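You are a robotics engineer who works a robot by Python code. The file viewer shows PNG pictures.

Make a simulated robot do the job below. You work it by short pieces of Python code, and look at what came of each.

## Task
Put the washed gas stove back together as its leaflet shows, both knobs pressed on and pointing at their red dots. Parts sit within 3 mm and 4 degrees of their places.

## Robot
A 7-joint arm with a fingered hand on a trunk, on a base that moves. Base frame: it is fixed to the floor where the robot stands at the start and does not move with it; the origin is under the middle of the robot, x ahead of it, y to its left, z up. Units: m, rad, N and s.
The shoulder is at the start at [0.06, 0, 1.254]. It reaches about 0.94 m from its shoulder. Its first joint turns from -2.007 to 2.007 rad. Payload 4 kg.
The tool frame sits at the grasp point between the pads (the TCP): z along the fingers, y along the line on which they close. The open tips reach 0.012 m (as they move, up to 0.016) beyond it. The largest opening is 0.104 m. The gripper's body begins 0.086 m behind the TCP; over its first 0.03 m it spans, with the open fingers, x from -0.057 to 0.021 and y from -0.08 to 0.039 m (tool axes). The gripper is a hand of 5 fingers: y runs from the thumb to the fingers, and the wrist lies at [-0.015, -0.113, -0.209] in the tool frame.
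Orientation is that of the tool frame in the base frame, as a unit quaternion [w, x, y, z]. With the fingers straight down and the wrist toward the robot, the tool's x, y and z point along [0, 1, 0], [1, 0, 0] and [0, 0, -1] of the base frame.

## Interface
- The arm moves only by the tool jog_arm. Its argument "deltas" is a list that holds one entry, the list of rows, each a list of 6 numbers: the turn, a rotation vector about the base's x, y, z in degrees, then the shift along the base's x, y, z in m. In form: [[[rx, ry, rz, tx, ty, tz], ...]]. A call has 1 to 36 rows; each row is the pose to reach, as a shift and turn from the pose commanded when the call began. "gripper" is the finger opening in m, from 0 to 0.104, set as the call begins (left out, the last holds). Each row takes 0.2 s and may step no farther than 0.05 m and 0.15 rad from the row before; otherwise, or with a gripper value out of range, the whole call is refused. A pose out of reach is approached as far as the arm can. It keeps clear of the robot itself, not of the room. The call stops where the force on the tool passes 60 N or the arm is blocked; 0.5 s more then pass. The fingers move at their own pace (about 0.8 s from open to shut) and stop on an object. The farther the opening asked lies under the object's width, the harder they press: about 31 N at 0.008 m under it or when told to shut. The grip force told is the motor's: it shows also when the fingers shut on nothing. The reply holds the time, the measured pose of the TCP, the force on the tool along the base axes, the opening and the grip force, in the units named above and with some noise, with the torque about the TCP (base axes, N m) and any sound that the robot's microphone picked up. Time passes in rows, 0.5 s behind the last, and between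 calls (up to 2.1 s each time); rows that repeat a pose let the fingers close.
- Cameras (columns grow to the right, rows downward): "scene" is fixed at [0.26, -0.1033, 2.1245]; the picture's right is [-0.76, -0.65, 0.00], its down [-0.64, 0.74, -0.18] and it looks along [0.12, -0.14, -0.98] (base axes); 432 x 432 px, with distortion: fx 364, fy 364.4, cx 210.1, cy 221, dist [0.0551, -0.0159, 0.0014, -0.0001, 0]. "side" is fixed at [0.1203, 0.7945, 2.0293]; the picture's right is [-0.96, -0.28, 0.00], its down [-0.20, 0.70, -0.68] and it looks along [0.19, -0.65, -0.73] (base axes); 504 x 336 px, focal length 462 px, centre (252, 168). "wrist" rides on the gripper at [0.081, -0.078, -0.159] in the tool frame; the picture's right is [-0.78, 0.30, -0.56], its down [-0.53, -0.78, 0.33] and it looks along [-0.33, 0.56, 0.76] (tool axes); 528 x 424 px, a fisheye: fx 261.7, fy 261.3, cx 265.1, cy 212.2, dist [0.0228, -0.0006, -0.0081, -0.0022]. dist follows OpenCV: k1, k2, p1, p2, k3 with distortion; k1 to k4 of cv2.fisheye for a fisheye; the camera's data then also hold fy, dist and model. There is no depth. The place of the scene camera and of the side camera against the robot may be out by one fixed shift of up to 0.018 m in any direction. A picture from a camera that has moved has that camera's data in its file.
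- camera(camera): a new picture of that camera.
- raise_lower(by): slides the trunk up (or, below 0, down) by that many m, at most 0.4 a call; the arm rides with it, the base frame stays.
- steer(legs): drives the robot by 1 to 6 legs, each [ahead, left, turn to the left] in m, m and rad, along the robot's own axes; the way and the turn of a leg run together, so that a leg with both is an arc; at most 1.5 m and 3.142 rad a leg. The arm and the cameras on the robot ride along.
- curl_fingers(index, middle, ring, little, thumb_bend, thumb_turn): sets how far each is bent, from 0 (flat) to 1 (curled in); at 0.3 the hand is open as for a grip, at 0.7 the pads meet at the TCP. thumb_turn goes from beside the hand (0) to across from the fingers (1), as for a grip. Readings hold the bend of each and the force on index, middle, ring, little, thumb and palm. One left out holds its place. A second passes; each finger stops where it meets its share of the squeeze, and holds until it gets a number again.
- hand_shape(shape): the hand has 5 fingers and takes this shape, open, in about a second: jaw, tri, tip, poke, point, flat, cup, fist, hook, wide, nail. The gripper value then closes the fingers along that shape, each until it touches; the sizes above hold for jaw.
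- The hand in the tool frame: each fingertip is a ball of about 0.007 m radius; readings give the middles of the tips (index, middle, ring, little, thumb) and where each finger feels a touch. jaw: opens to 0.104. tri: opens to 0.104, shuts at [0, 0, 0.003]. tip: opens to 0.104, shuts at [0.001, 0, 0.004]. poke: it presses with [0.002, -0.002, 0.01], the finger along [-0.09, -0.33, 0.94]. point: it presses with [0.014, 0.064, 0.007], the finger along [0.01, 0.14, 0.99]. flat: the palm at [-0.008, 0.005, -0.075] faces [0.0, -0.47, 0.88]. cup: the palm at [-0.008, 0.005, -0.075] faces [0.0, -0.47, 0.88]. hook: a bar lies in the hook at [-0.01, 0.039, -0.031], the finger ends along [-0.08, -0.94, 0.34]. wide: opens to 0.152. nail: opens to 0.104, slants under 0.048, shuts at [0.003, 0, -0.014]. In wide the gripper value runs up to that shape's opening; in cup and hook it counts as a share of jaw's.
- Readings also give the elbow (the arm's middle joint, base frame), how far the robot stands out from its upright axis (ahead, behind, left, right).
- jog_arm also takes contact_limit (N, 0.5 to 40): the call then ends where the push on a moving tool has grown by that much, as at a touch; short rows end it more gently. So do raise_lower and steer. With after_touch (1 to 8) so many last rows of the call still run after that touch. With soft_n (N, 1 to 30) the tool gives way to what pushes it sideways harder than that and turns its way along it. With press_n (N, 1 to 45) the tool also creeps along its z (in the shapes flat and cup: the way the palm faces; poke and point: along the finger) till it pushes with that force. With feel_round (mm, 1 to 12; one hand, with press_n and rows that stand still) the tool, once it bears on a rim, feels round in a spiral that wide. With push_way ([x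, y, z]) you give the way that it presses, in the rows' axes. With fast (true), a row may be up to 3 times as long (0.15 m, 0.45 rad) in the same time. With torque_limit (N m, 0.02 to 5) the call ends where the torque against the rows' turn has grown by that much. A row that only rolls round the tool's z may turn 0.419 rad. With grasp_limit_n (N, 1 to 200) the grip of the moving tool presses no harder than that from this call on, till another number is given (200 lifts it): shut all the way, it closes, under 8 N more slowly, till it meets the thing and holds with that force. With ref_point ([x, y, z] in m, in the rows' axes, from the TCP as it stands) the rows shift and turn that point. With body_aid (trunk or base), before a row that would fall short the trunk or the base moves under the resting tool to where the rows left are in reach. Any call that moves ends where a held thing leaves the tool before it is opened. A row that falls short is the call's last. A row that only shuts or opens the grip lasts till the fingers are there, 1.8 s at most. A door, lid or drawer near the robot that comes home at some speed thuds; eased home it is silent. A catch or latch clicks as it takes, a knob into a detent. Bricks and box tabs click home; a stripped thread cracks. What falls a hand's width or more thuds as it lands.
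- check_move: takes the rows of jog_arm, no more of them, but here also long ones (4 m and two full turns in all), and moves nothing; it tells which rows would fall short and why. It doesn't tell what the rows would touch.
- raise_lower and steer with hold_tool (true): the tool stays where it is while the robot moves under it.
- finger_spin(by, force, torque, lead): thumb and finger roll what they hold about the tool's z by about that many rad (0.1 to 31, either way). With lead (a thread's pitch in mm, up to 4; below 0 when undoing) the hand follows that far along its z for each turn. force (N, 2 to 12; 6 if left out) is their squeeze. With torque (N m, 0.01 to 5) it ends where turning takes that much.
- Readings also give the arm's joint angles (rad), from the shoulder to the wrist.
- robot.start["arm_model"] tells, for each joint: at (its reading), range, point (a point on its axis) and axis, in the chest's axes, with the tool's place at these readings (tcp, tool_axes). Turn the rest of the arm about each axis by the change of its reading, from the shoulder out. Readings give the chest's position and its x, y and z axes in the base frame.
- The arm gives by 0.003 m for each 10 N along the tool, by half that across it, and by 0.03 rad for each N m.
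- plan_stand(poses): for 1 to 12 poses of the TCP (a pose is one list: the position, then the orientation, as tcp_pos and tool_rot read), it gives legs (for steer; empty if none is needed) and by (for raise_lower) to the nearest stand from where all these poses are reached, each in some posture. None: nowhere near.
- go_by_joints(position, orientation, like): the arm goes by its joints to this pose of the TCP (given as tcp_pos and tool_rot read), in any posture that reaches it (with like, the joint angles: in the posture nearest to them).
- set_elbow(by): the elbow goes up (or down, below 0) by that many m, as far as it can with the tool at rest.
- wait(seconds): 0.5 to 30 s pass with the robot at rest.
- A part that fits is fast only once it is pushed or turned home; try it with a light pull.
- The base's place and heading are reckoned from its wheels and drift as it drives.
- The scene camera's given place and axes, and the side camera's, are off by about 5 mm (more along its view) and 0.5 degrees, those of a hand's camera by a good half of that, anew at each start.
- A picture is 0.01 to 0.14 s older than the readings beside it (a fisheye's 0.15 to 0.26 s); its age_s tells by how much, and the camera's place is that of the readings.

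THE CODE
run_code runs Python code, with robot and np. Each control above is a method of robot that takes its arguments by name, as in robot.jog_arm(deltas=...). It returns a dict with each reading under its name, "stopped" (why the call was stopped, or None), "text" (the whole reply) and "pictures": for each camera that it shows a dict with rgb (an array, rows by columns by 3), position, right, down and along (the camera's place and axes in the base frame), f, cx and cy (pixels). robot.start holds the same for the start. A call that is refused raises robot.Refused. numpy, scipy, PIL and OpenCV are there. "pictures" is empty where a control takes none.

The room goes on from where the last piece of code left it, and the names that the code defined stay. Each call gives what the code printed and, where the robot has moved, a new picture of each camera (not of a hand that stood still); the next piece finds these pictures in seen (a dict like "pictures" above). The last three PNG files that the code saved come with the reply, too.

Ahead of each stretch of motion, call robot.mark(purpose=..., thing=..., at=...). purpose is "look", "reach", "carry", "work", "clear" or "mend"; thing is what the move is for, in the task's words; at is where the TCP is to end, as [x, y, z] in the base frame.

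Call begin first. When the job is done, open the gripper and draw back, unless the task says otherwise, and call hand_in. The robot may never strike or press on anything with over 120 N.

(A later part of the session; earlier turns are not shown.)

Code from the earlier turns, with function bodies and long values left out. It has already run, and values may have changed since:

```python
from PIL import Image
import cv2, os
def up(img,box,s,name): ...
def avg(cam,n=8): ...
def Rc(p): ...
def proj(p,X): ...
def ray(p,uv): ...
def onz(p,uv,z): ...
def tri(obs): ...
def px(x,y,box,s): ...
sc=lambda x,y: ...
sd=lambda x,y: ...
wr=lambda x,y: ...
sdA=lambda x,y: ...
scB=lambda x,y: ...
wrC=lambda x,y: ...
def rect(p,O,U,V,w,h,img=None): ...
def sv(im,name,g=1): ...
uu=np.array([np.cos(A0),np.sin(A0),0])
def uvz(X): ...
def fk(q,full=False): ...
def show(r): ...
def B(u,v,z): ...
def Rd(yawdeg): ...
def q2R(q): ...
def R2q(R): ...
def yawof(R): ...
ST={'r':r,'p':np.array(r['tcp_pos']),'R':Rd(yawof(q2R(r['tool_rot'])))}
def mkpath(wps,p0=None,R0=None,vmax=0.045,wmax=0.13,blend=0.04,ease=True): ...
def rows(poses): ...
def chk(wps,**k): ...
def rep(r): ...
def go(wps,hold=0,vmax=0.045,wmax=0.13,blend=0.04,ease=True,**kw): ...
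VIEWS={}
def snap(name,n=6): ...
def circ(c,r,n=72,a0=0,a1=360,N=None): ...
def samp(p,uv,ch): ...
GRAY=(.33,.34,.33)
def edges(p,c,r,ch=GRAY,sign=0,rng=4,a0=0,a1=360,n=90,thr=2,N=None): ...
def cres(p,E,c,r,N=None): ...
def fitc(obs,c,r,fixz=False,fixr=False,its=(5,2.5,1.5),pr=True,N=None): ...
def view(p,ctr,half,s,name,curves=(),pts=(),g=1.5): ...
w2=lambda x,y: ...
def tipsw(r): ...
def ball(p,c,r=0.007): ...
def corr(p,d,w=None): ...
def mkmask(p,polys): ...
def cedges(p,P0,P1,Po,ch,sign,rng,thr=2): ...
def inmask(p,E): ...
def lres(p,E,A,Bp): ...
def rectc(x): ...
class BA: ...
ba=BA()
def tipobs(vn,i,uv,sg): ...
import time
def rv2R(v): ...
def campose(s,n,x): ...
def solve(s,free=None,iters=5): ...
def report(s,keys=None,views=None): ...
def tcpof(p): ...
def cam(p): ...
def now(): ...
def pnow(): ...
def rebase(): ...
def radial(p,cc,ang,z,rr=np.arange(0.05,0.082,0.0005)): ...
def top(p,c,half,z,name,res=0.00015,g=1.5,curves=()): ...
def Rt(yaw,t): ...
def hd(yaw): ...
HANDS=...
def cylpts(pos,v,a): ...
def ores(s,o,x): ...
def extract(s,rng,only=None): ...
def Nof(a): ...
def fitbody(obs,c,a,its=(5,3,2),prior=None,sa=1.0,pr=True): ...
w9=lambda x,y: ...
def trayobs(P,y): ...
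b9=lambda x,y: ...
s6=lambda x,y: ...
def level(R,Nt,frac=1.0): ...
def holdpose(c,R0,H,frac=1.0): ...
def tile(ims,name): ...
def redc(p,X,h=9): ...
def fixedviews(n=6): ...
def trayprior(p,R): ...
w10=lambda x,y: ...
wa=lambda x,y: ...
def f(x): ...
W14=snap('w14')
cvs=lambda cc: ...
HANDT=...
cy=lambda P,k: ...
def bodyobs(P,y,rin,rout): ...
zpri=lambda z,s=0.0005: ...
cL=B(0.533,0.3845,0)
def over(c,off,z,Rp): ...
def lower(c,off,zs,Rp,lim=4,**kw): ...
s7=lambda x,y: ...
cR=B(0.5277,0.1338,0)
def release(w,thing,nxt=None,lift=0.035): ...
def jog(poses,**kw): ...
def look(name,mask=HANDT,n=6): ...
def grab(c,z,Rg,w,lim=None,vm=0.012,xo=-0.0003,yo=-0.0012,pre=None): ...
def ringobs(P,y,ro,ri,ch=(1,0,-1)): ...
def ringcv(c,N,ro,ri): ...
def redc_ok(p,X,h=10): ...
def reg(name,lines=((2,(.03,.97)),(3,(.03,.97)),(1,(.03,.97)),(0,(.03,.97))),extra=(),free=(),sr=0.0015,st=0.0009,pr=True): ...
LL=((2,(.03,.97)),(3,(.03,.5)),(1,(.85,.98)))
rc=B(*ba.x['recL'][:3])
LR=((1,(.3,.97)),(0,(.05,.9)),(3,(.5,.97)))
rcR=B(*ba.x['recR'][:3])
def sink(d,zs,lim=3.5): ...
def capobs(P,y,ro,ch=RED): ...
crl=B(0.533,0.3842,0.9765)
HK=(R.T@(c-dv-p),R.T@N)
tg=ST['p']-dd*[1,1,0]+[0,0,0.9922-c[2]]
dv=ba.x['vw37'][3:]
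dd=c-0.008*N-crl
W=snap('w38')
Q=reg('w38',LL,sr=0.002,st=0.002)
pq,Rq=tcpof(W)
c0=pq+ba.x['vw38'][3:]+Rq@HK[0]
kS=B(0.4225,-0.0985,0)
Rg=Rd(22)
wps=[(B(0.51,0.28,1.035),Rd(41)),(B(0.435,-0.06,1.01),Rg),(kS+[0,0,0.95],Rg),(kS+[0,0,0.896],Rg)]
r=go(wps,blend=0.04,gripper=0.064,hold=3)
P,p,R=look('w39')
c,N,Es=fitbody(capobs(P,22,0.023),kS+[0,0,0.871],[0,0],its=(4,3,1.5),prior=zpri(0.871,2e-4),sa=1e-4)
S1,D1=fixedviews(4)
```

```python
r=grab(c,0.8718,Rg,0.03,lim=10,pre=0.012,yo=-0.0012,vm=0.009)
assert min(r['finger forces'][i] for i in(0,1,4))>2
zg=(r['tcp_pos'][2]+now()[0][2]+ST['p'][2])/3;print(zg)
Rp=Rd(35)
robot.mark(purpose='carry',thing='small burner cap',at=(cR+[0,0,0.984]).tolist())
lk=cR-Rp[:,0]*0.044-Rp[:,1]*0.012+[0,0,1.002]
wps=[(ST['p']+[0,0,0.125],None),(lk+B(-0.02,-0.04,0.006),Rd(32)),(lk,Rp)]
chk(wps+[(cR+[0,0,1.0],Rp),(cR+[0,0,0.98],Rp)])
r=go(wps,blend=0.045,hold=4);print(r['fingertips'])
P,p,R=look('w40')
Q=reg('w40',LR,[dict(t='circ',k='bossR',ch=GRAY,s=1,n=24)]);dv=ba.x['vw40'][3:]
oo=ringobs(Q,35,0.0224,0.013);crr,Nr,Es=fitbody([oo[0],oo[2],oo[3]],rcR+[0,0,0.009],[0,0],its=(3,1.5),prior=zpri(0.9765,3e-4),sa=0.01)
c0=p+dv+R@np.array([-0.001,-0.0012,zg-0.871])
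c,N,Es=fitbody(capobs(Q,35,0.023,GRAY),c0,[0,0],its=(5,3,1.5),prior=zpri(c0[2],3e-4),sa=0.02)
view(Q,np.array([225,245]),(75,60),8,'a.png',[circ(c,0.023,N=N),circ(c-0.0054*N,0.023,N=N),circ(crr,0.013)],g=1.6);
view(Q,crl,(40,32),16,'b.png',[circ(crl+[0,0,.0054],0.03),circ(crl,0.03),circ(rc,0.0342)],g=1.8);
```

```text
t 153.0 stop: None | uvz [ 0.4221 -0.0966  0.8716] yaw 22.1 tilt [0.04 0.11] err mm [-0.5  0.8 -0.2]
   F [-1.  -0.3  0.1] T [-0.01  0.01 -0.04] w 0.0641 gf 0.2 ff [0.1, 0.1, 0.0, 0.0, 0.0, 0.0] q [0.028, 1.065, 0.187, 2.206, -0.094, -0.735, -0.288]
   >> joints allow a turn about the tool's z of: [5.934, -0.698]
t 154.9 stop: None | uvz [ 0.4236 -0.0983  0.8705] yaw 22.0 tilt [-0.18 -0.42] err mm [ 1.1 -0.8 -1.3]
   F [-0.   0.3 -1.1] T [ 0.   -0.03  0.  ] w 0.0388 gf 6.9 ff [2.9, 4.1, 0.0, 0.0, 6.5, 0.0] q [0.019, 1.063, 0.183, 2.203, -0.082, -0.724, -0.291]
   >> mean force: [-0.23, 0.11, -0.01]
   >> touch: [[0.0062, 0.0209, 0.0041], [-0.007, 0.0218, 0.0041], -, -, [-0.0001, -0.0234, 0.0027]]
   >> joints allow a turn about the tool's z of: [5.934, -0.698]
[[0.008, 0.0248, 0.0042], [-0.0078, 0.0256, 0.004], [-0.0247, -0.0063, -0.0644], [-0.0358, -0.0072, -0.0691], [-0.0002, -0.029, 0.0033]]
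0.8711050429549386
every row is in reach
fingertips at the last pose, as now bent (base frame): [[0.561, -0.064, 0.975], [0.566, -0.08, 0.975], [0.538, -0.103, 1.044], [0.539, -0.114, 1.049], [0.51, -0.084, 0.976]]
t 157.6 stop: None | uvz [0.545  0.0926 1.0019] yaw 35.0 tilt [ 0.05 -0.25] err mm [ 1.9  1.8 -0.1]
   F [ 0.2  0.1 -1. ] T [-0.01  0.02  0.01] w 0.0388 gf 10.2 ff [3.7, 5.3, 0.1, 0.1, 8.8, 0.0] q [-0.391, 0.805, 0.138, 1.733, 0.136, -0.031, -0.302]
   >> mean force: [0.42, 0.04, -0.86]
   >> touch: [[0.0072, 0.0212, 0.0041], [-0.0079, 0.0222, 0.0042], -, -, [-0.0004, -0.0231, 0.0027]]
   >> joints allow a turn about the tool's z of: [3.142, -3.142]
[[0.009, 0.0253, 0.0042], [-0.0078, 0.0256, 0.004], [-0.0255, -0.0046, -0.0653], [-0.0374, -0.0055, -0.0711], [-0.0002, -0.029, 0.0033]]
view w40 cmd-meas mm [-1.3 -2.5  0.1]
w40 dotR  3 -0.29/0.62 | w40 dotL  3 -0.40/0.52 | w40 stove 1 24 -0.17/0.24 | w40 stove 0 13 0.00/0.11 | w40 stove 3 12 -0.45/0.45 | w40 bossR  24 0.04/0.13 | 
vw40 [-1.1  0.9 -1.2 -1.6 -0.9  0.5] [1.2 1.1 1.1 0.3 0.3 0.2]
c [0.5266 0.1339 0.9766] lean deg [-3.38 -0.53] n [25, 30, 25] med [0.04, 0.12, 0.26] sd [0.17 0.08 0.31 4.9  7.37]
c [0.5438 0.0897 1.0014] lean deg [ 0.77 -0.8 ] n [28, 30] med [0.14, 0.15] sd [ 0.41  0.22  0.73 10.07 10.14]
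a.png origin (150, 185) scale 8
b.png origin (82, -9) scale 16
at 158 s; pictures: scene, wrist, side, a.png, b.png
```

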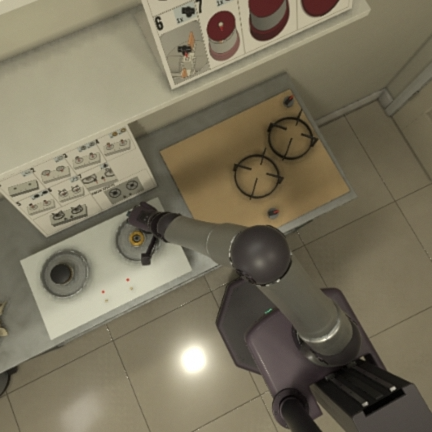

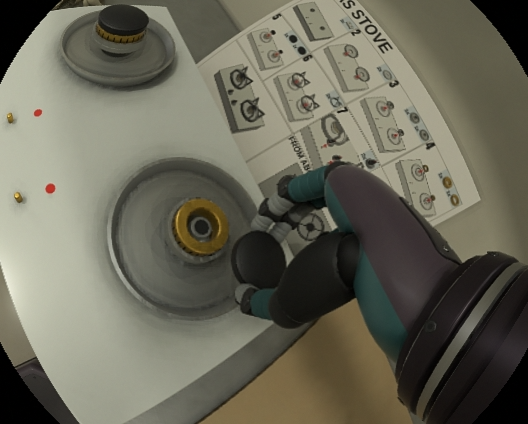

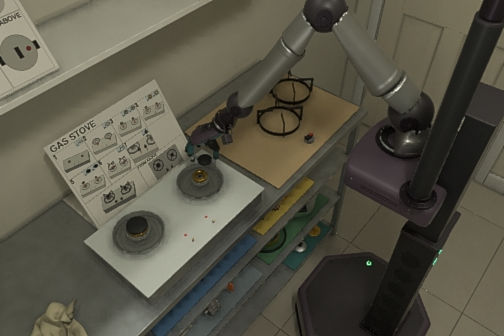

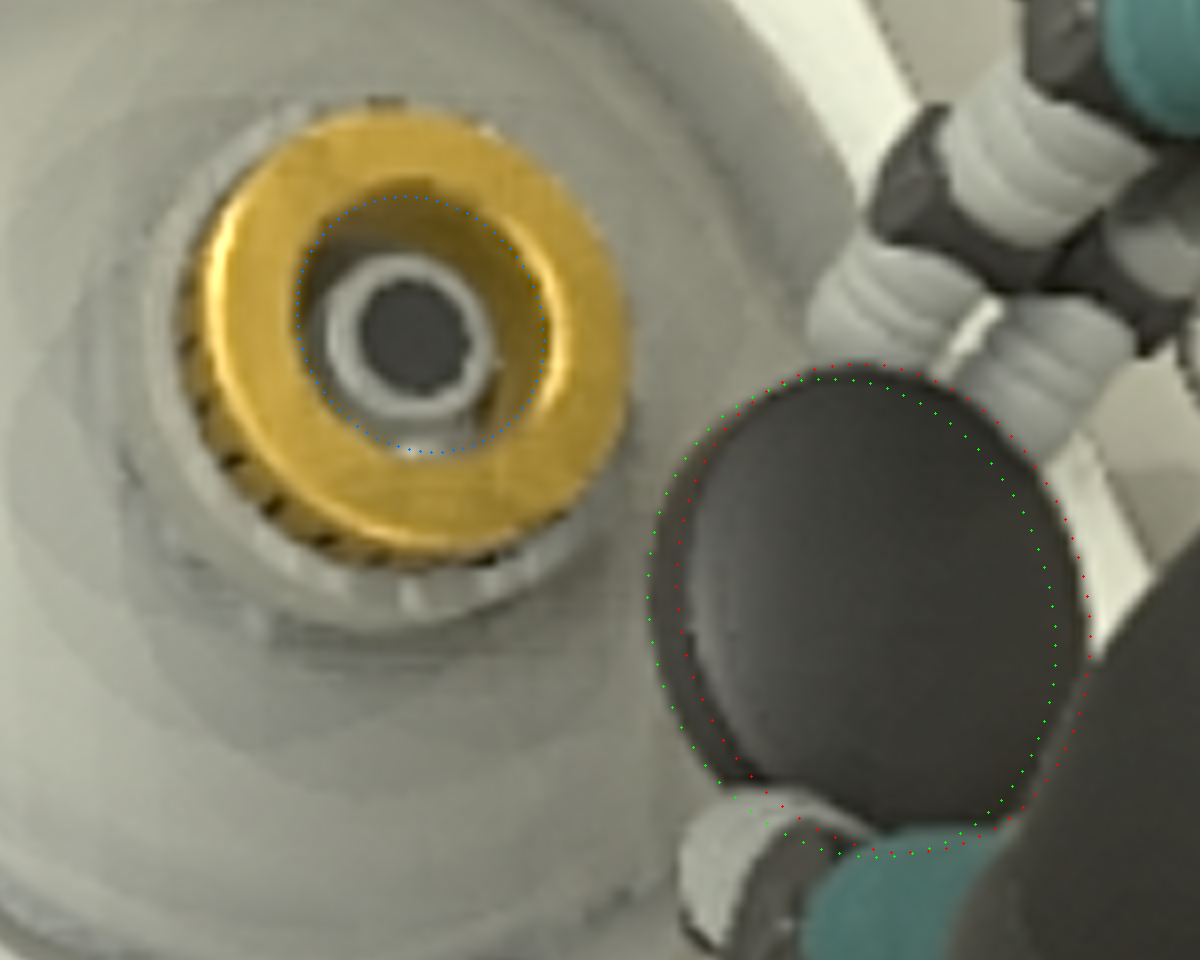

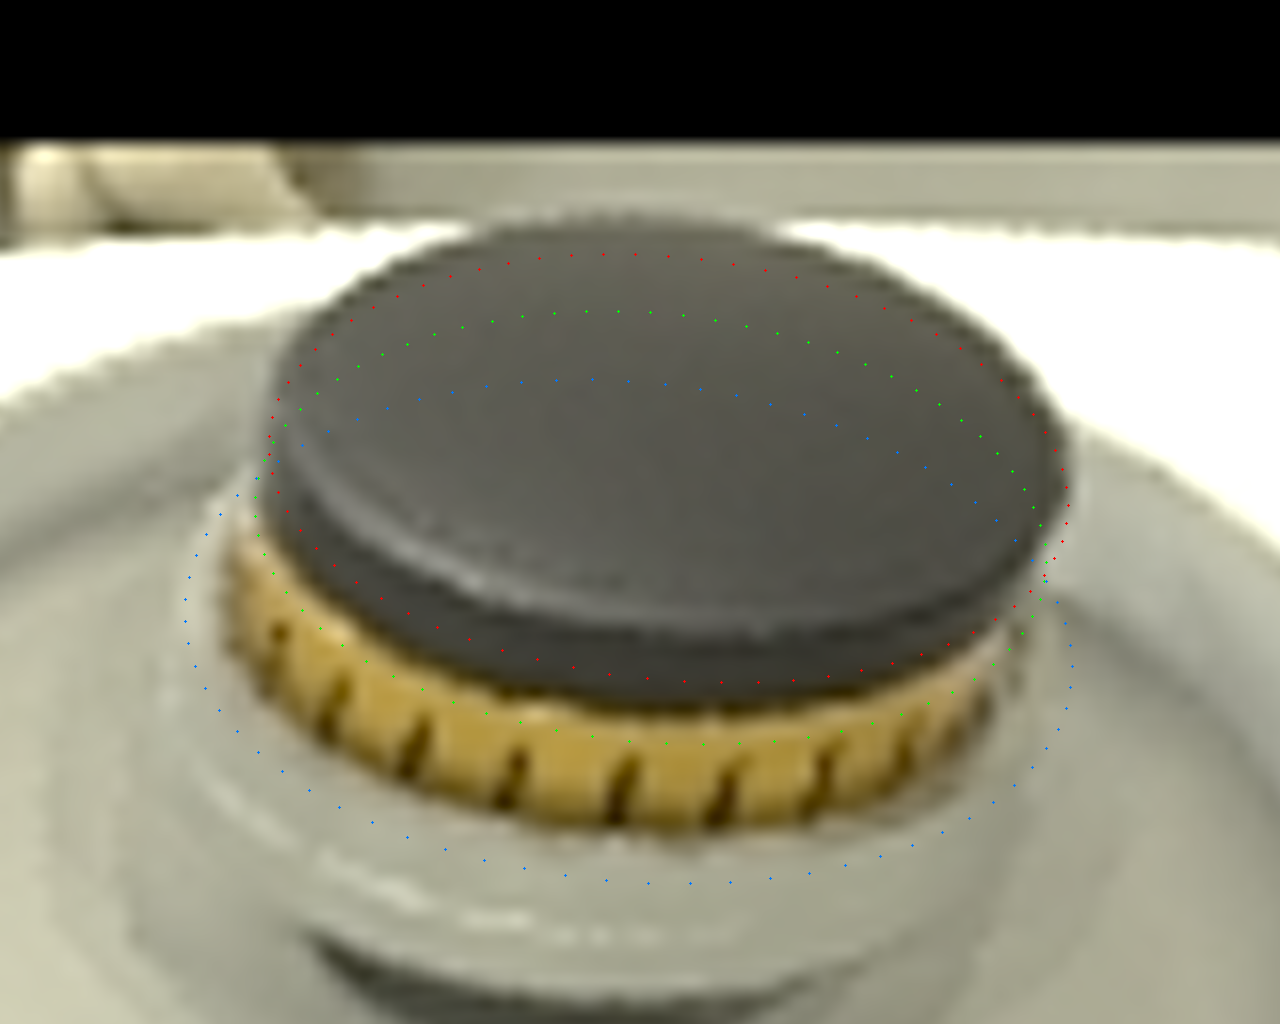

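```python
crr=B(0.527,0.1337,0.977)
HK=(R.T@(c-dv-p),R.T@N);print(HK)
dd=c-0.008*N-crr;tg=ST['p']-dd*[1,1,0]+[0,0,0.9927-c[2]]
r=go([(tg+[0,0,0.007],ST['R']),(tg,ST['R'])],vmax=0.02,blend=0.008,hold=3)
P,p,R=look('w41')
Q=reg('w41',LR);dv=ba.x['vw41'][3:]
c,N,Es=fitbody(capobs(Q,35,0.023),p+dv+R@HK[0],[0,0],its=(3,1.5),prior=zpri((p+dv+R@HK[0])[2],2e-4),sa=0.02)
dd=c-0.008*N-crr;print('spigot - ring mm',1e3*uvz(dd)[0],'gap',1e3*(c[2]-0.0127-crr[2]))
cb2,_,_=fitbody([(Q,0.0224,-0.0094,110,210,(1,0,-1),-1)],crr,[0,0],its=(3,1.5),prior=zpri(0.977,1e-4),sa=1e-4)
view(Q,c,(55,45),10,'a.png',[circ(c,0.023,N=N),circ(crr,0.0224),circ(rcR,0.0272),circ(rcR,0.0228)],g=1.6);
```

```text
(array([-0.0022, -0.0009,  0.001 ]), array([-0.0199, -0.0001, -0.9998]))
t 159.1 stop: None | uvz [0.5277 0.1355 0.9933] yaw 35.0 tilt [ 0.05 -0.25] err mm [ 0.  -1.9  0.1]
   F [-0.  -0.2 -0.9] T [ 0.02 -0.03  0.02] w 0.0385 gf 10.0 ff [4.6, 5.4, 0.0, 0.1, 8.9, 0.0] q [-0.571, 0.829, 0.033, 1.709, 0.206, -0.042, -0.241]
   >> mean force: [0.06, 0.22, -0.52]
   >> touch: [[0.0059, 0.0217, 0.0037], [-0.0072, 0.0209, 0.0036], -, -, [0.0016, -0.024, 0.0031]]
   >> joints allow a turn about the tool's z of: [3.142, -3.142]
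view w41 cmd-meas mm [ 2.5  3.7 -0. ]
w41 dotR  3 0.00/0.92 | w41 dotL  3 -0.16/0.89 | w41 stove 1 19 -0.17/0.17 | w41 stove 0 16 0.14/0.14 | w41 stove 3 18 -0.26/0.26 | 
vw41 [ 0.6 -0.9  0.  -0.1 -0.1  0.5] [1.2 1.2 1.3 0.4 0.4 0.3]
c [0.5257 0.1317 0.9926] lean deg [0.88 0.12] n [30, 23] med [0.19, 0.42] sd [ 0.18  0.14  0.27  6.31 12.18]
spigot - ring mm [-1.419  -1.9767  7.5693] gap 2.8683538970815103
c [0.5292 0.1321 0.977 ] lean deg [ 0. -0.] n [13] med [0.42] sd [0.22 0.16 0.1  0.1  0.1 ]
a.png origin (206, 215) scale 10
at 159 s; pictures: scene, wrist, side, a.png
```

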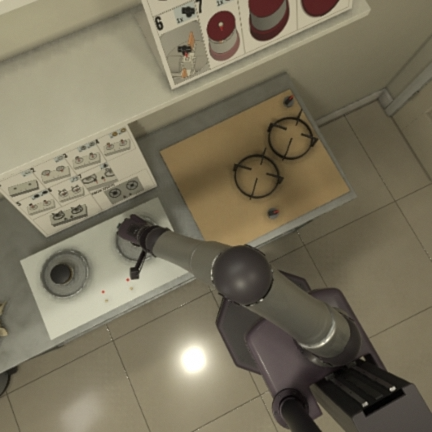

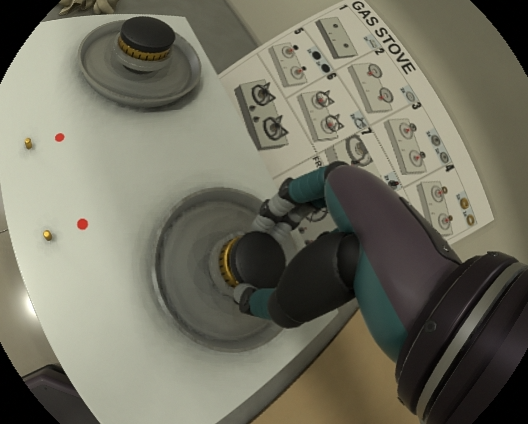

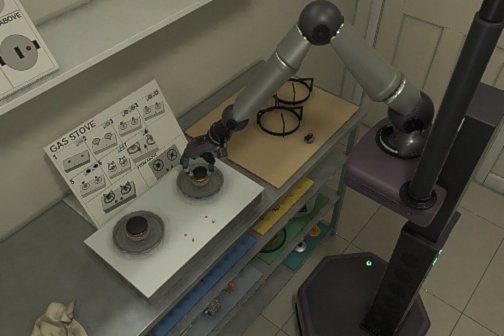

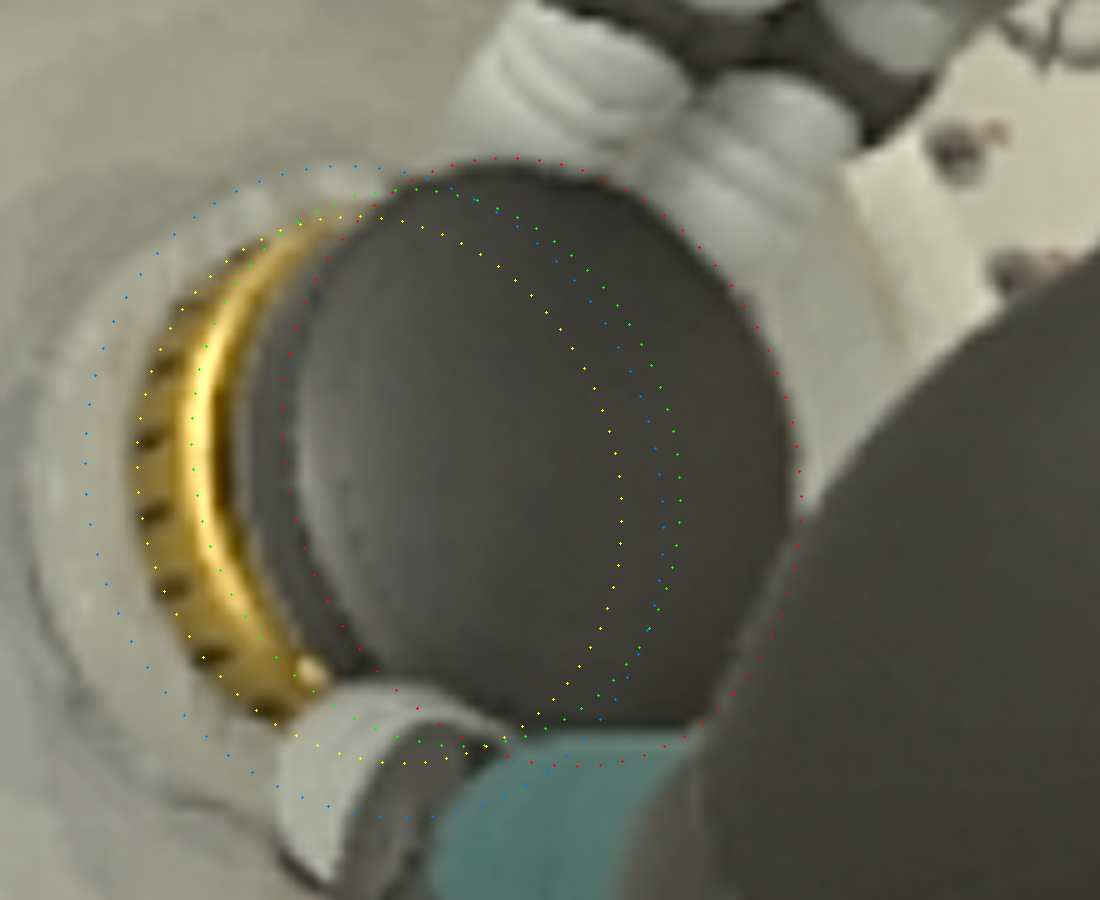

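```python
r=sink(B(0.0011,0.0019,0),(0.0005,0.002,0.004,0.0058,0.0075,0.009,0.0105,0.0115,0.0125,0.0135),lim=4.5)
W=snap('w42');mkmask(W,[HANDT]);Q=reg('w42',LR,sr=0.002,st=0.002)
pq,Rq=tcpof(W);c0=pq+ba.x['vw42'][3:]+Rq@HK[0]
c,N,Es=fitbody(capobs(Q,35,0.023),c0,[0,0],its=(3,1.5),prior=zpri(c0[2],2e-4),sa=0.02)
print('cap underside - ring top mm',1e3*uvz(c-0.0054*N-crr)[0])
view(Q,c,(55,45),8,'a.png',[circ(crr,0.0224),circ(rcR,0.0272)],g=1.6);
```

```text
t 161.3 stop: stopped in row 9: the force on the tool changed by as much as was asked; the commanded pose now lies on the row's line, as far along as the tool got | uvz [0.5269 0.1395 0.9847] yaw 35.0 tilt [ 0.05 -0.25] err mm [0.7 3.9 5. ]
   F [0.7 0.8 1.9] T [-0.   -0.02  0.  ] w 0.038 gf 10.5 ff [3.8, 5.7, 0.1, 0.0, 8.8, 0.0] q [-0.578, 0.85, 0.031, 1.696, 0.208, -0.052, -0.237]
   >> touch: [[0.0069, 0.0198, 0.0046], [-0.0063, 0.0221, 0.0043], -, -, [-0.0012, -0.0241, 0.0025]]
   >> joints allow a turn about the tool's z of: [3.142, -3.142]
   >> stopped in row 9: the force on the tool changed by as much as was asked; the commanded pose now lies on the row's line, as far along as the tool got
sunk mm 7.803419308644477 8.485676364626272
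w42 dotR  3 -0.00/0.07 | w42 dotL  3 -0.00/0.01 | w42 stove 1 19 0.10/0.21 | w42 stove 0 15 0.05/0.06 | w42 stove 3 7 -1.35/1.35 | 
vw42 [-0.1  0.8  0.3 -0.5 -0.5 -0.2] [1.5 1.4 1.3 0.3 0.4 0.3]
c [0.5271 0.1346 0.9842] lean deg [-0.62  0.06] n [28, 30] med [0.1, 0.25] sd [ 0.15  0.11  0.24  5.77 10.1 ]
cap underside - ring top mm [0.1873 0.905  1.7627]
a.png origin (206, 215) scale 8
at 161 s; pictures: scene, wrist, side, a.png
```

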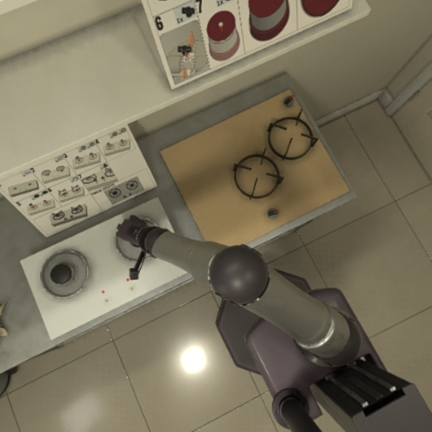

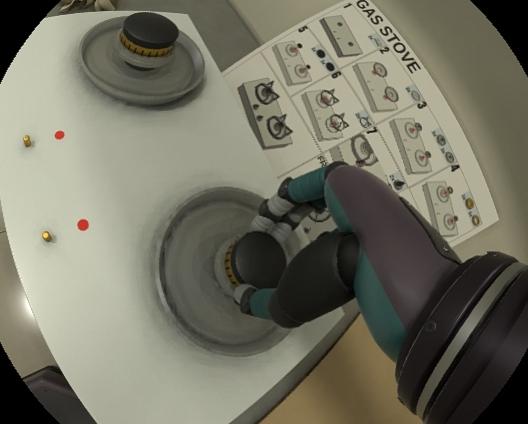

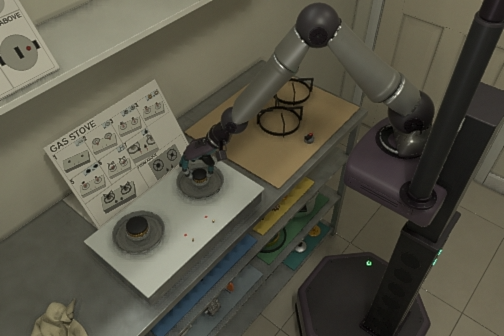

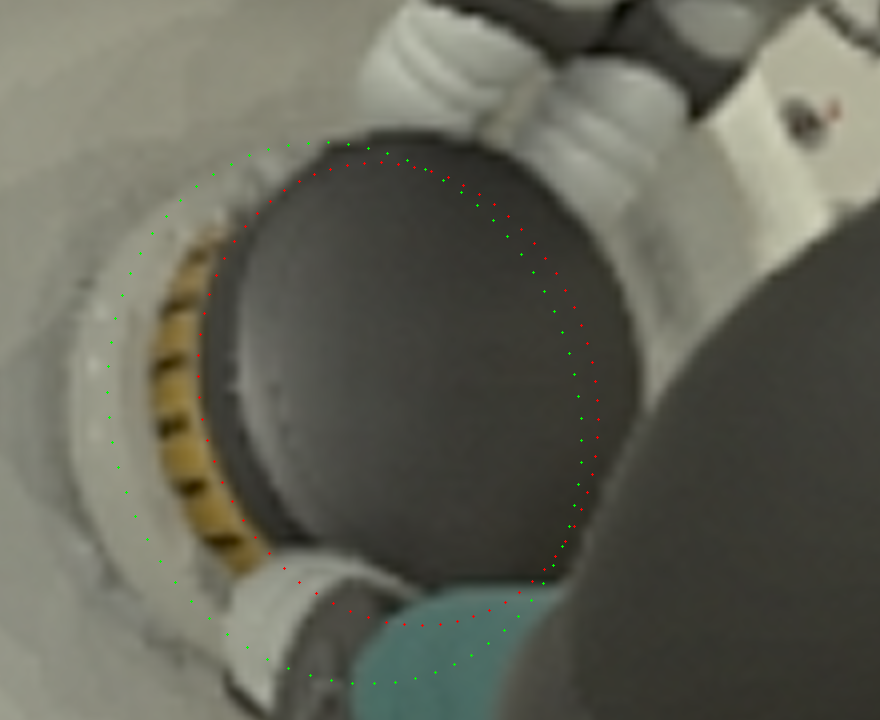

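```python
r=release(0.058,'small burner cap')
def sup_polys(c,ang,d,N=None,Rm=None):
    """d: ri,ro,hr,pi,po,H,ai,ah,t ; c = centre of the foot plane"""
    ri,ro,hr,pi_,po,H,ai,ah,t=d;e3=np.array([0,0,1.]) if N is None else N
    e1=uu-e3*(uu@e3);e1/=np.linalg.norm(e1);e2=np.cross(e3,e1)
    Wd=lambda L:c+L[...,0:1]*e1+L[...,1:2]*e2+L[...,2:3]*e3
    hulls=[];a=np.linspace(0,2*np.pi,73)
    for i in range(72):
        hulls.append([[rr*np.cos(aa),rr*np.sin(aa),z] for rr in(ri,ro) for aa in a[i:i+2] for z in(0,hr)])
    for k in range(4):
        b=np.radians(ang)+k*np.pi/2;er=np.array([np.cos(b),np.sin(b),0]);et=np.array([-np.sin(b),np.cos(b),0])
        zs=np.linspace(0,H,5);rs=np.linspace(ai,po,5)
        for j in range(4):
            hulls.append([rr*er+s*t/2*et+[0,0,z] for rr in(pi_,po) for s in(-1,1) for z in zs[j:j+2]])
            hulls.append([rr*er+s*t/2*et+[0,0,z] for rr in rs[j:j+2] for s in(-1,1) for z in(H-ah,H)])
    return Wd(np.array(hulls))
def render(P,hulls,roi,ss=6):
    x0,y0,x1,y1=roi;im=np.zeros(((y1-y0)*ss,(x1-x0)*ss),np.uint8)
    uv=(proj(P,hulls.reshape(-1,3)).reshape(len(hulls),-1,2)-[x0,y0]+.5)*ss-.5
    for h in uv: cv2.fillConvexPoly(im,cv2.convexHull(np.round(h*16).astype(np.int32)),255,cv2.LINE_AA,4)
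    return cv2.GaussianBlur(cv2.resize(im.astype(np.float32)/255,(x1-x0,y1-y0),interpolation=cv2.INTER_AREA),(0,0),0.7)
def alpha(P,thr=0.5):
    g=P['f32'][...,0];bg=cv2.GaussianBlur(cv2.dilate(g,np.ones((5,5))),(0,0),1.0);fg=cv2.GaussianBlur(cv2.erode(g,np.ones((5,5))),(0,0),1.0)
    t=np.clip((bg+fg)/2,68,115);w=np.clip(bg-fg,25,200)
    return cv2.GaussianBlur(np.clip((t-g)/w+.5,0,1).astype(np.float32),(0,0),0.5)
def roiof(P,h,m=8):
    uv=proj(P,h.reshape(-1,3));return (int(max(0,uv[:,0].min()-m)),int(max(0,uv[:,1].min()-m)),int(min(528,uv[:,0].max()+m)),int(min(424,uv[:,1].max()+m)))
def fitsil(views,make,x0,steps,prior=None,blurs=(3,1.2,0),iters=4,alph=alpha):
    x=np.array(x0,float);steps=np.array(steps,float)
    for bl in blurs:
        B_=(lambda a:cv2.GaussianBlur(a,(0,0),bl)) if bl else (lambda a:a)
        data=[]
        for P in views:
            roi=roiof(P,make(x));a=alph(P)[roi[1]:roi[3],roi[0]:roi[2]];m=P['mask'][roi[1]:roi[3],roi[0]:roi[2]].astype(np.float32)
            near=cv2.dilate((render(P,make(x),roi)>0.2).astype(np.uint8),np.ones((5+2*int(2*bl),)*2));data.append((P,roi,a,m*near))
        def f(x):
            h=make(x);return np.concatenate([B_((render(P,h,roi)-a)*m)[m>0] for P,roi,a,m in data]+([prior(x)] if prior else []))
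        for it in range(iters):
            r_=f(x);J=np.array([(f(x+s*e)-f(x-s*e))/2 for s,e in zip(steps,np.eye(len(x)))]).T
            w=1/(1+(r_/0.25)**2)
            if prior: w[-len(prior(x)):]=1
            dx=-np.linalg.solve(J.T@(J*w[:,None])+1e-4*np.eye(len(x)),J.T@(w*r_));x=x+np.clip(dx,-10,10)*steps
    print('rms',np.sqrt(np.mean(f(x)**2)));return x
def showsil(P,h,s,name=None,g=1.6):
    roi=roiof(P,h);ctr=np.array([(roi[0]+roi[2])//2,(roi[1]+roi[3])//2]);hx,hy=(roi[2]-roi[0])//2,(roi[3]-roi[1])//2
    o=view(P,ctr,(hx,hy),s,None,g=g);rr=(ctr[0]-hx,ctr[1]-hy,ctr[0]+hx,ctr[1]+hy)
    m=cv2.resize(render(P,h,rr),(o.shape[1],o.shape[0]),interpolation=cv2.INTER_CUBIC)>0.5
    cs,_=cv2.findContours(m.astype(np.uint8),cv2.RETR_LIST,cv2.CHAIN_APPROX_NONE);cv2.drawContours(o,cs,-1,(255,0,0),1)
    if name: Image.fromarray(o).save(name)
    return o
def vw(n):
    P=ba.cam(n) if n in ba.views else cam(VIEWS[n]);P['mask']=VIEWS[n]['mask'];return P
D0s=[.0745,.079,.010,.077,.086,.066,.032,.010,.004];ZB=0.8583
mk=lambda x:sup_polys(B(x[0],x[1],ZB),x[2],x[3:])
VS=[vw('w2'),vw('w9'),vw('w13')]
t0=time.time()
xA=fitsil(VS,mk,[.556,-.327,46,*D0s],[3e-4,3e-4,.2]+[3e-4]*9,iters=3);print(xA,time.time()-t0)
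showsil(VS[0],mk(xA),6,'a.png');showsil(VS[2],mk(xA),7,'b.png');showsil(vw('w21'),mk(xA),4,'c.png');
```

```text
t 163.6 stop: None | uvz [0.5285 0.1383 1.0194] yaw 35.0 tilt [ 0.05 -0.25] err mm [ 1.4  0.8 -1. ]
   F [-0.4  0.5 -0.7] T [ 0.   -0.01 -0.01] w 0.0583 gf 0.1 ff [0.0, 0.0, 0.0, 0.0, 0.0, 0.1] q [-0.599, 0.771, 0.003, 1.705, 0.215, 0.019, -0.229]
   >> joints allow a turn about the tool's z of: [2.967, -3.142]
rms 0.2412769
[ 0.5548 -0.3276 46.3952  0.0726  0.0802  0.0138  0.0763  0.0882  0.0688  0.0256  0.0101  0.0044] 4.815461158752441
at 164 s; pictures: scene, wrist, side, a.png, b.png, c.png
```

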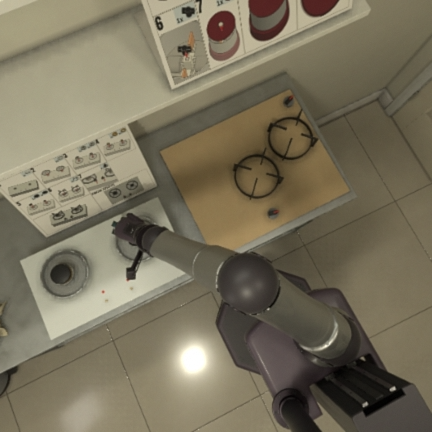

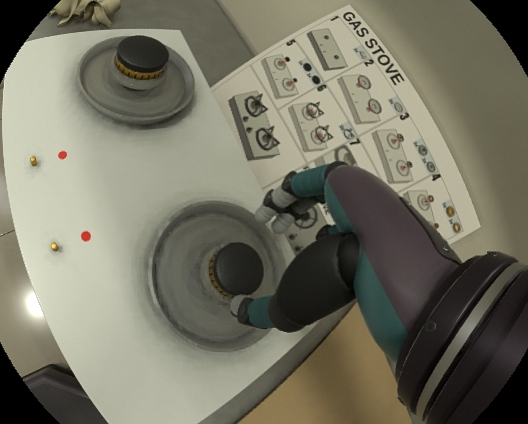

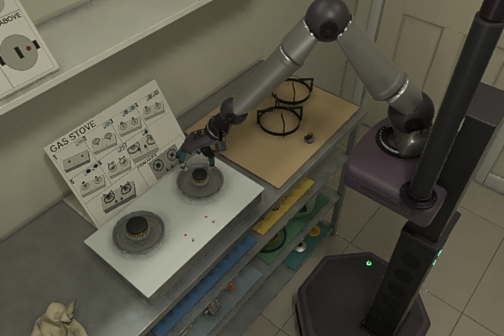

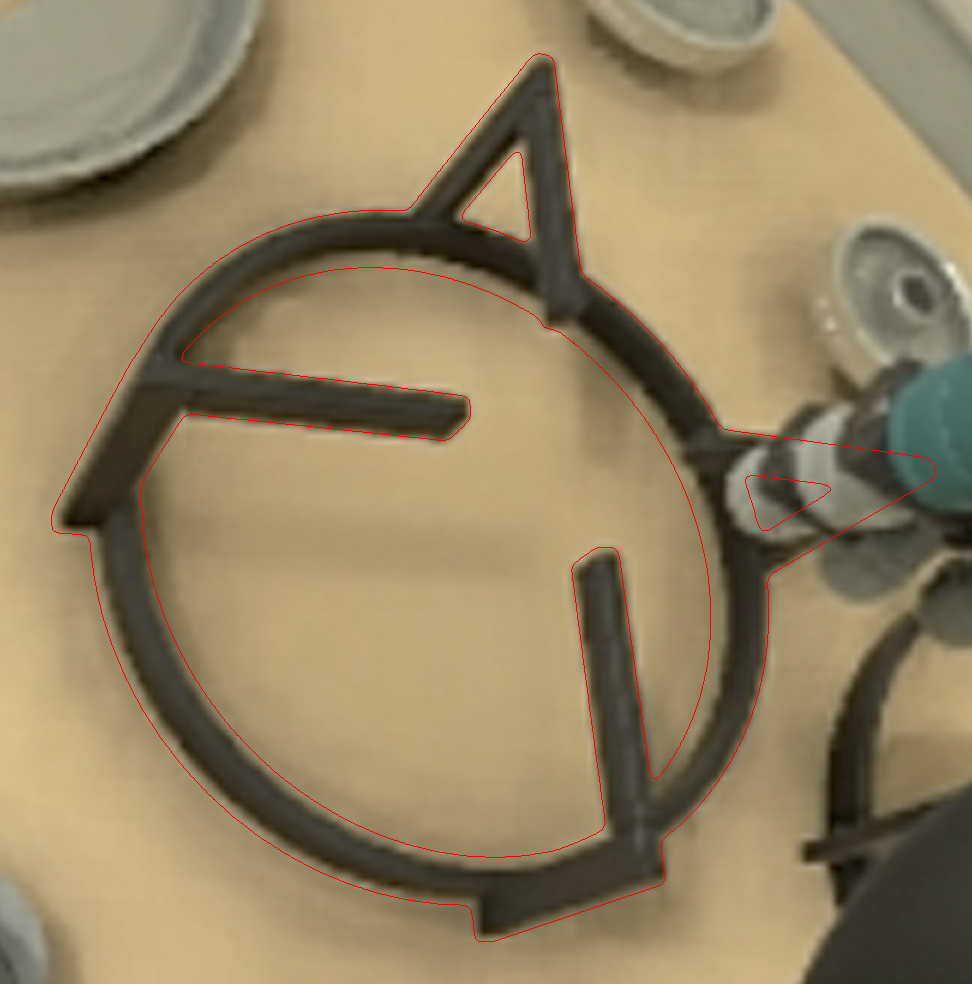

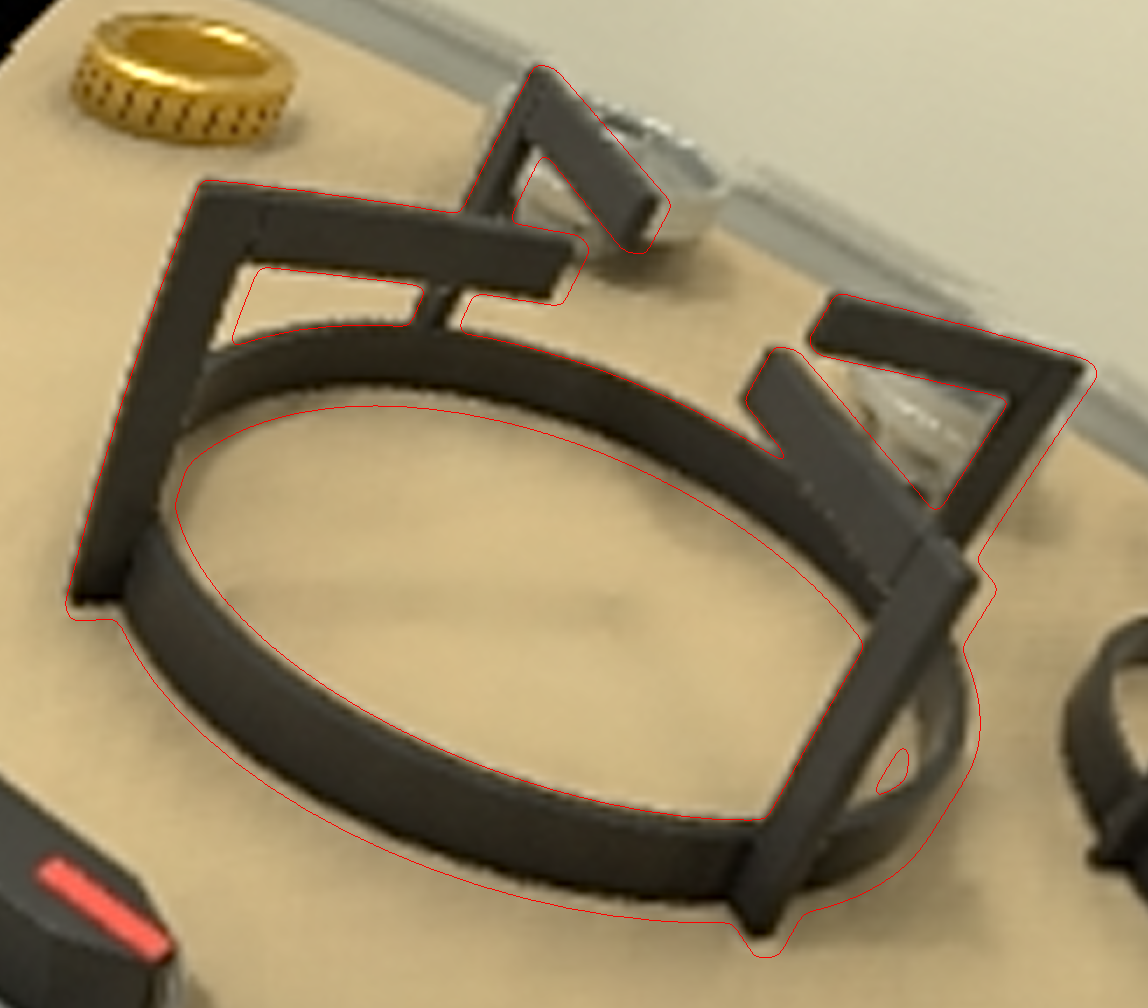

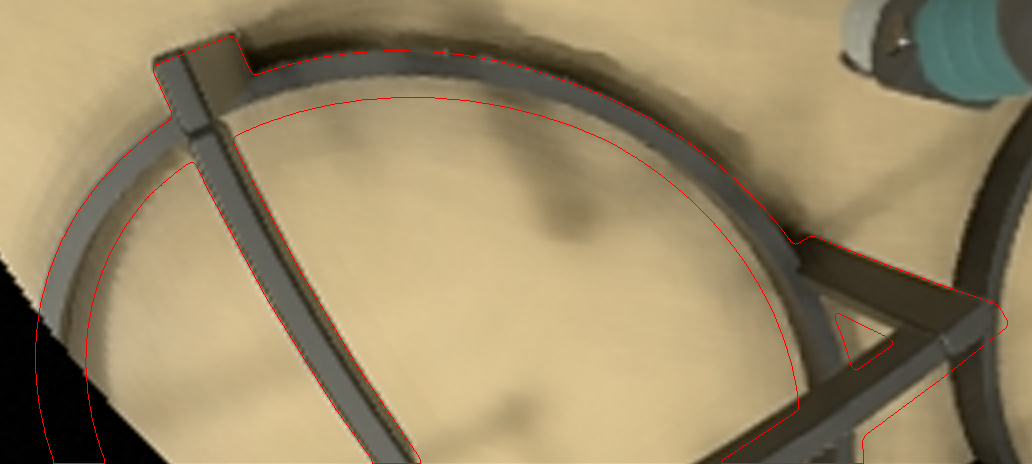

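```python
P=VS[2];roi=roiof(P,mk(xA));a=alpha(P)[roi[1]:roi[3],roi[0]:roi[2]];rr_=render(P,mk(xA),roi)
sv(cv2.resize(np.concatenate([a,rr_],1),None,fx=4,fy=4,interpolation=cv2.INTER_NEAREST)*255,'a.png')
print(np.round(P['f32'][118:142,120,0]))
xA=fitsil(VS,mk,[.5548,-.3276,46.4,.075,.079,.011,.077,.087,.067,.027,.010,.004],[2e-4,2e-4,.15]+[2e-4]*9,blurs=(1,0),iters=6);print(xA)
showsil(VS[2],mk(xA),6,'b.png');
```

```text
[123.  80.  38.  29.  22.  18.  19.  18.  18.  17.  16.  16.  15.  14.  11.  21.  57.  93.  96.  96.  98.  96. 100. 100.]
rms 0.22250485
[ 0.555  -0.3276 46.4384  0.074   0.0794  0.0145  0.0766  0.0882  0.0686  0.0258  0.01    0.0044]
at 164 s; pictures: a.png, b.png
```

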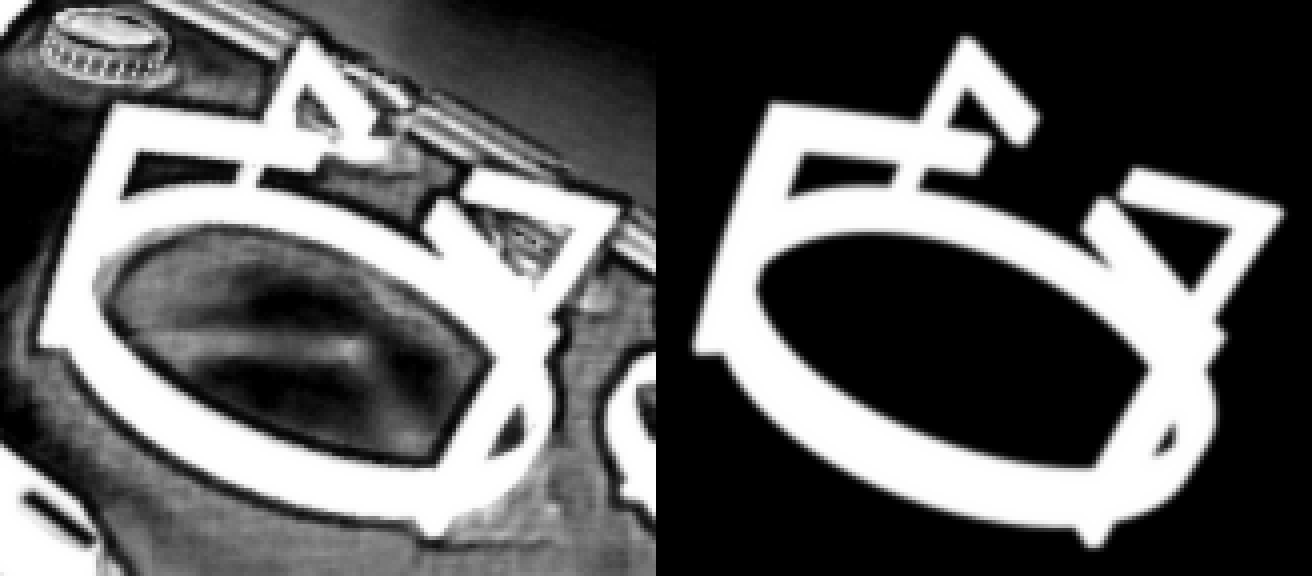

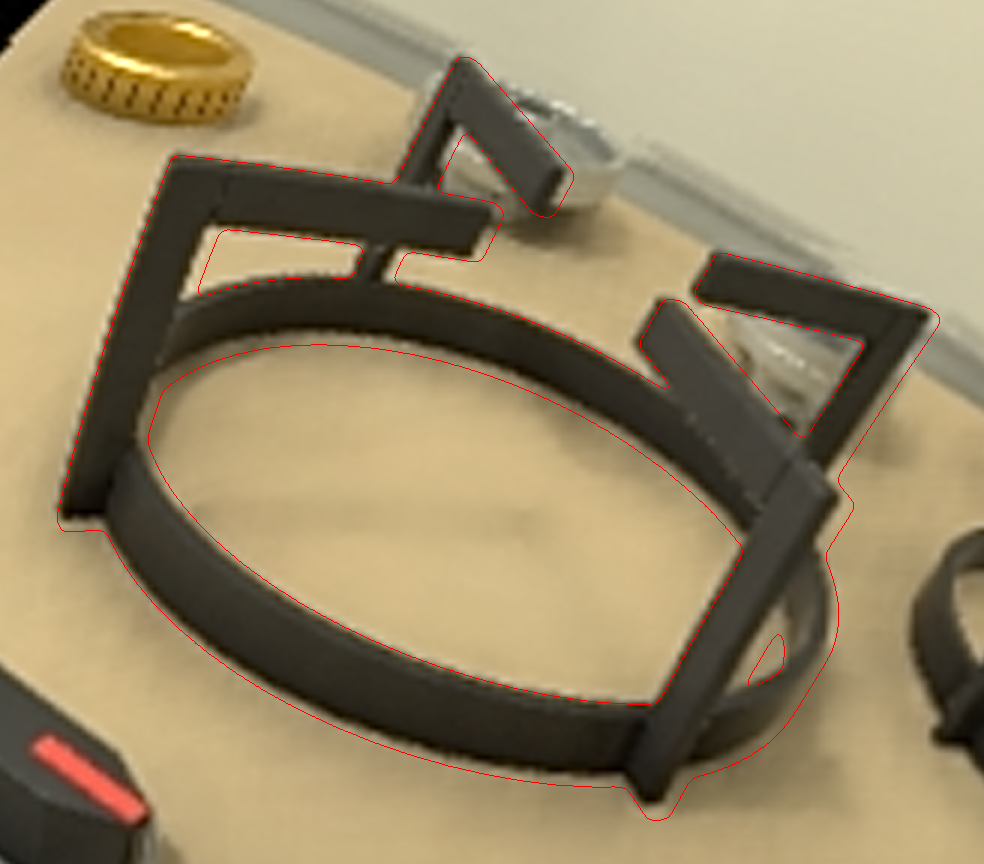

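```python
def alpha(P,lo=48,hi=66):
    g=P['f32'][...,0];bg=cv2.GaussianBlur(cv2.dilate(g,np.ones((5,5))),(0,0),1.0);fg=cv2.GaussianBlur(cv2.erode(g,np.ones((5,5))),(0,0),1.0)
    t=np.clip((bg+fg)/2,lo,hi);w=np.clip(bg-fg,15,200)
    return cv2.GaussianBlur(np.clip((t-g)/w+.5,0,1).astype(np.float32),(0,0),0.5)
def fitsil(views,make,x0,steps,prior=None,blurs=(3,1.2,0),iters=4,alph=None,shift=0):
    alph=alph or alpha;n=len(x0);nv=len(views) if shift else 0
    x=np.r_[x0,np.zeros(3*nv)].astype(float);steps=np.r_[steps,[2e-4]*3*nv]
    sh=lambda x,i:x[n+3*i:n+3*i+3] if shift else 0
    for bl in blurs:
        B_=(lambda a:cv2.GaussianBlur(a,(0,0),bl)) if bl else (lambda a:a)
        data=[]
        for i,P in enumerate(views):
            h=make(x[:n])+sh(x,i);roi=roiof(P,h);a=alph(P)[roi[1]:roi[3],roi[0]:roi[2]];m=P['mask'][roi[1]:roi[3],roi[0]:roi[2]].astype(np.float32)
            near=cv2.dilate((render(P,h,roi)>0.2).astype(np.uint8),np.ones((5+2*int(2*bl),)*2));data.append((P,roi,a,m*near))
        pri=lambda x:np.r_[prior(x[:n]) if prior else [],x[n:]/shift if shift else []]
        def f(x):
            h=make(x[:n]);return np.concatenate([B_((render(P,h+sh(x,i),roi)-a)*m)[m>0] for i,(P,roi,a,m) in enumerate(data)]+[pri(x)])
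        for it in range(iters):
            r_=f(x);J=np.array([(f(x+s*e)-f(x-s*e))/2 for s,e in zip(steps,np.eye(len(x)))]).T
            w=1/(1+(r_/0.25)**2);k=len(pri(x))
            if k: w[-k:]=1
            dx=-np.linalg.solve(J.T@(J*w[:,None])+1e-4*np.eye(len(x)),J.T@(w*r_));x=x+np.clip(dx,-10,10)*steps
    print('rms %.3f'%np.sqrt(np.mean(f(x)**2)),'shifts',np.round(uvz(x[n:].reshape(-1,3))*1e3,1).tolist() if shift else '');return x[:n]
VS=[vw('w2'),vw('w9'),vw('w13'),vw('w14')]
xA=fitsil(VS,mk,[.555,-.3276,46.4,.075,.079,.011,.077,.087,.067,.027,.010,.004],[2e-4,2e-4,.15]+[2e-4]*9,blurs=(1,0),iters=4,shift=0.001);print(xA)
showsil(VS[0],mk(xA),6,'a.png');showsil(VS[2],mk(xA),6,'b.png');
DS=xA[3:].copy();mk3=lambda x:sup_polys(B(x[0],x[1],ZB),x[2],DS)
VB=[vw('w13'),vw('w29'),vw('w21')]
xB=fitsil(VB,mk3,[.625,-.504,43],[2e-4,2e-4,.15],blurs=(3,1,0),iters=3,shift=0.001);print(xB)
showsil(VB[0],mk3(xB),7,'c.png');
```

```text
Traceback (most recent call last):
  File "code80", line 25, in <module>
    VS=[vw('w2'),vw('w9'),vw('w13'),vw('w14')]
                                    ~~^^^^^^^
  File "code78", line 53, in vw
    P=ba.cam(n) if n in ba.views else cam(VIEWS[n]);P['mask']=VIEWS[n]['mask'];return P
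                                                              ~~~~~~~~^^^^^^^^
KeyError: 'mask'
at 164 s; pictures: none, as the robot has not moved
```

```python
mkmask(W14,[HANDS,[[183,160],[260,165],[280,280],[183,220]]])
VS=[vw('w2'),vw('w9'),vw('w13'),vw('w14')]
xA=fitsil(VS,mk,[.555,-.3276,46.4,.075,.079,.011,.077,.087,.067,.027,.010,.004],[2e-4,2e-4,.15]+[2e-4]*9,blurs=(1,0),iters=4,shift=0.001);print(xA)
showsil(VS[0],mk(xA),5,'a.png');showsil(VS[2],mk(xA),6,'b.png');
DS=xA[3:].copy();mk3=lambda x:sup_polys(B(x[0],x[1],ZB),x[2],DS)
VB=[vw('w13'),vw('w29'),vw('w21')]
xB=fitsil(VB,mk3,[.625,-.504,43],[2e-4,2e-4,.15],blurs=(3,1,0),iters=3,shift=0.001);print(xB)
showsil(VB[0],mk3(xB),7,'c.png');
```

```text
rms 0.132 shifts [[-0.2, -0.7, -0.3], [-0.5, -0.9, -0.2], [0.1, 1.6, 0.5], [0.7, 0.1, 1.9]]
[ 0.5566 -0.3275 46.3029  0.0752  0.0797  0.013   0.078   0.0876  0.0671  0.0266  0.0099  0.004 ]
rms 0.141 shifts [[0.8, 1.1, 0.5], [0.2, -1.4, 1.3], [-1.1, 0.3, -0.0]]
[ 0.6271 -0.5037 42.6214]
at 164 s; pictures: a.png, b.png, c.png
```

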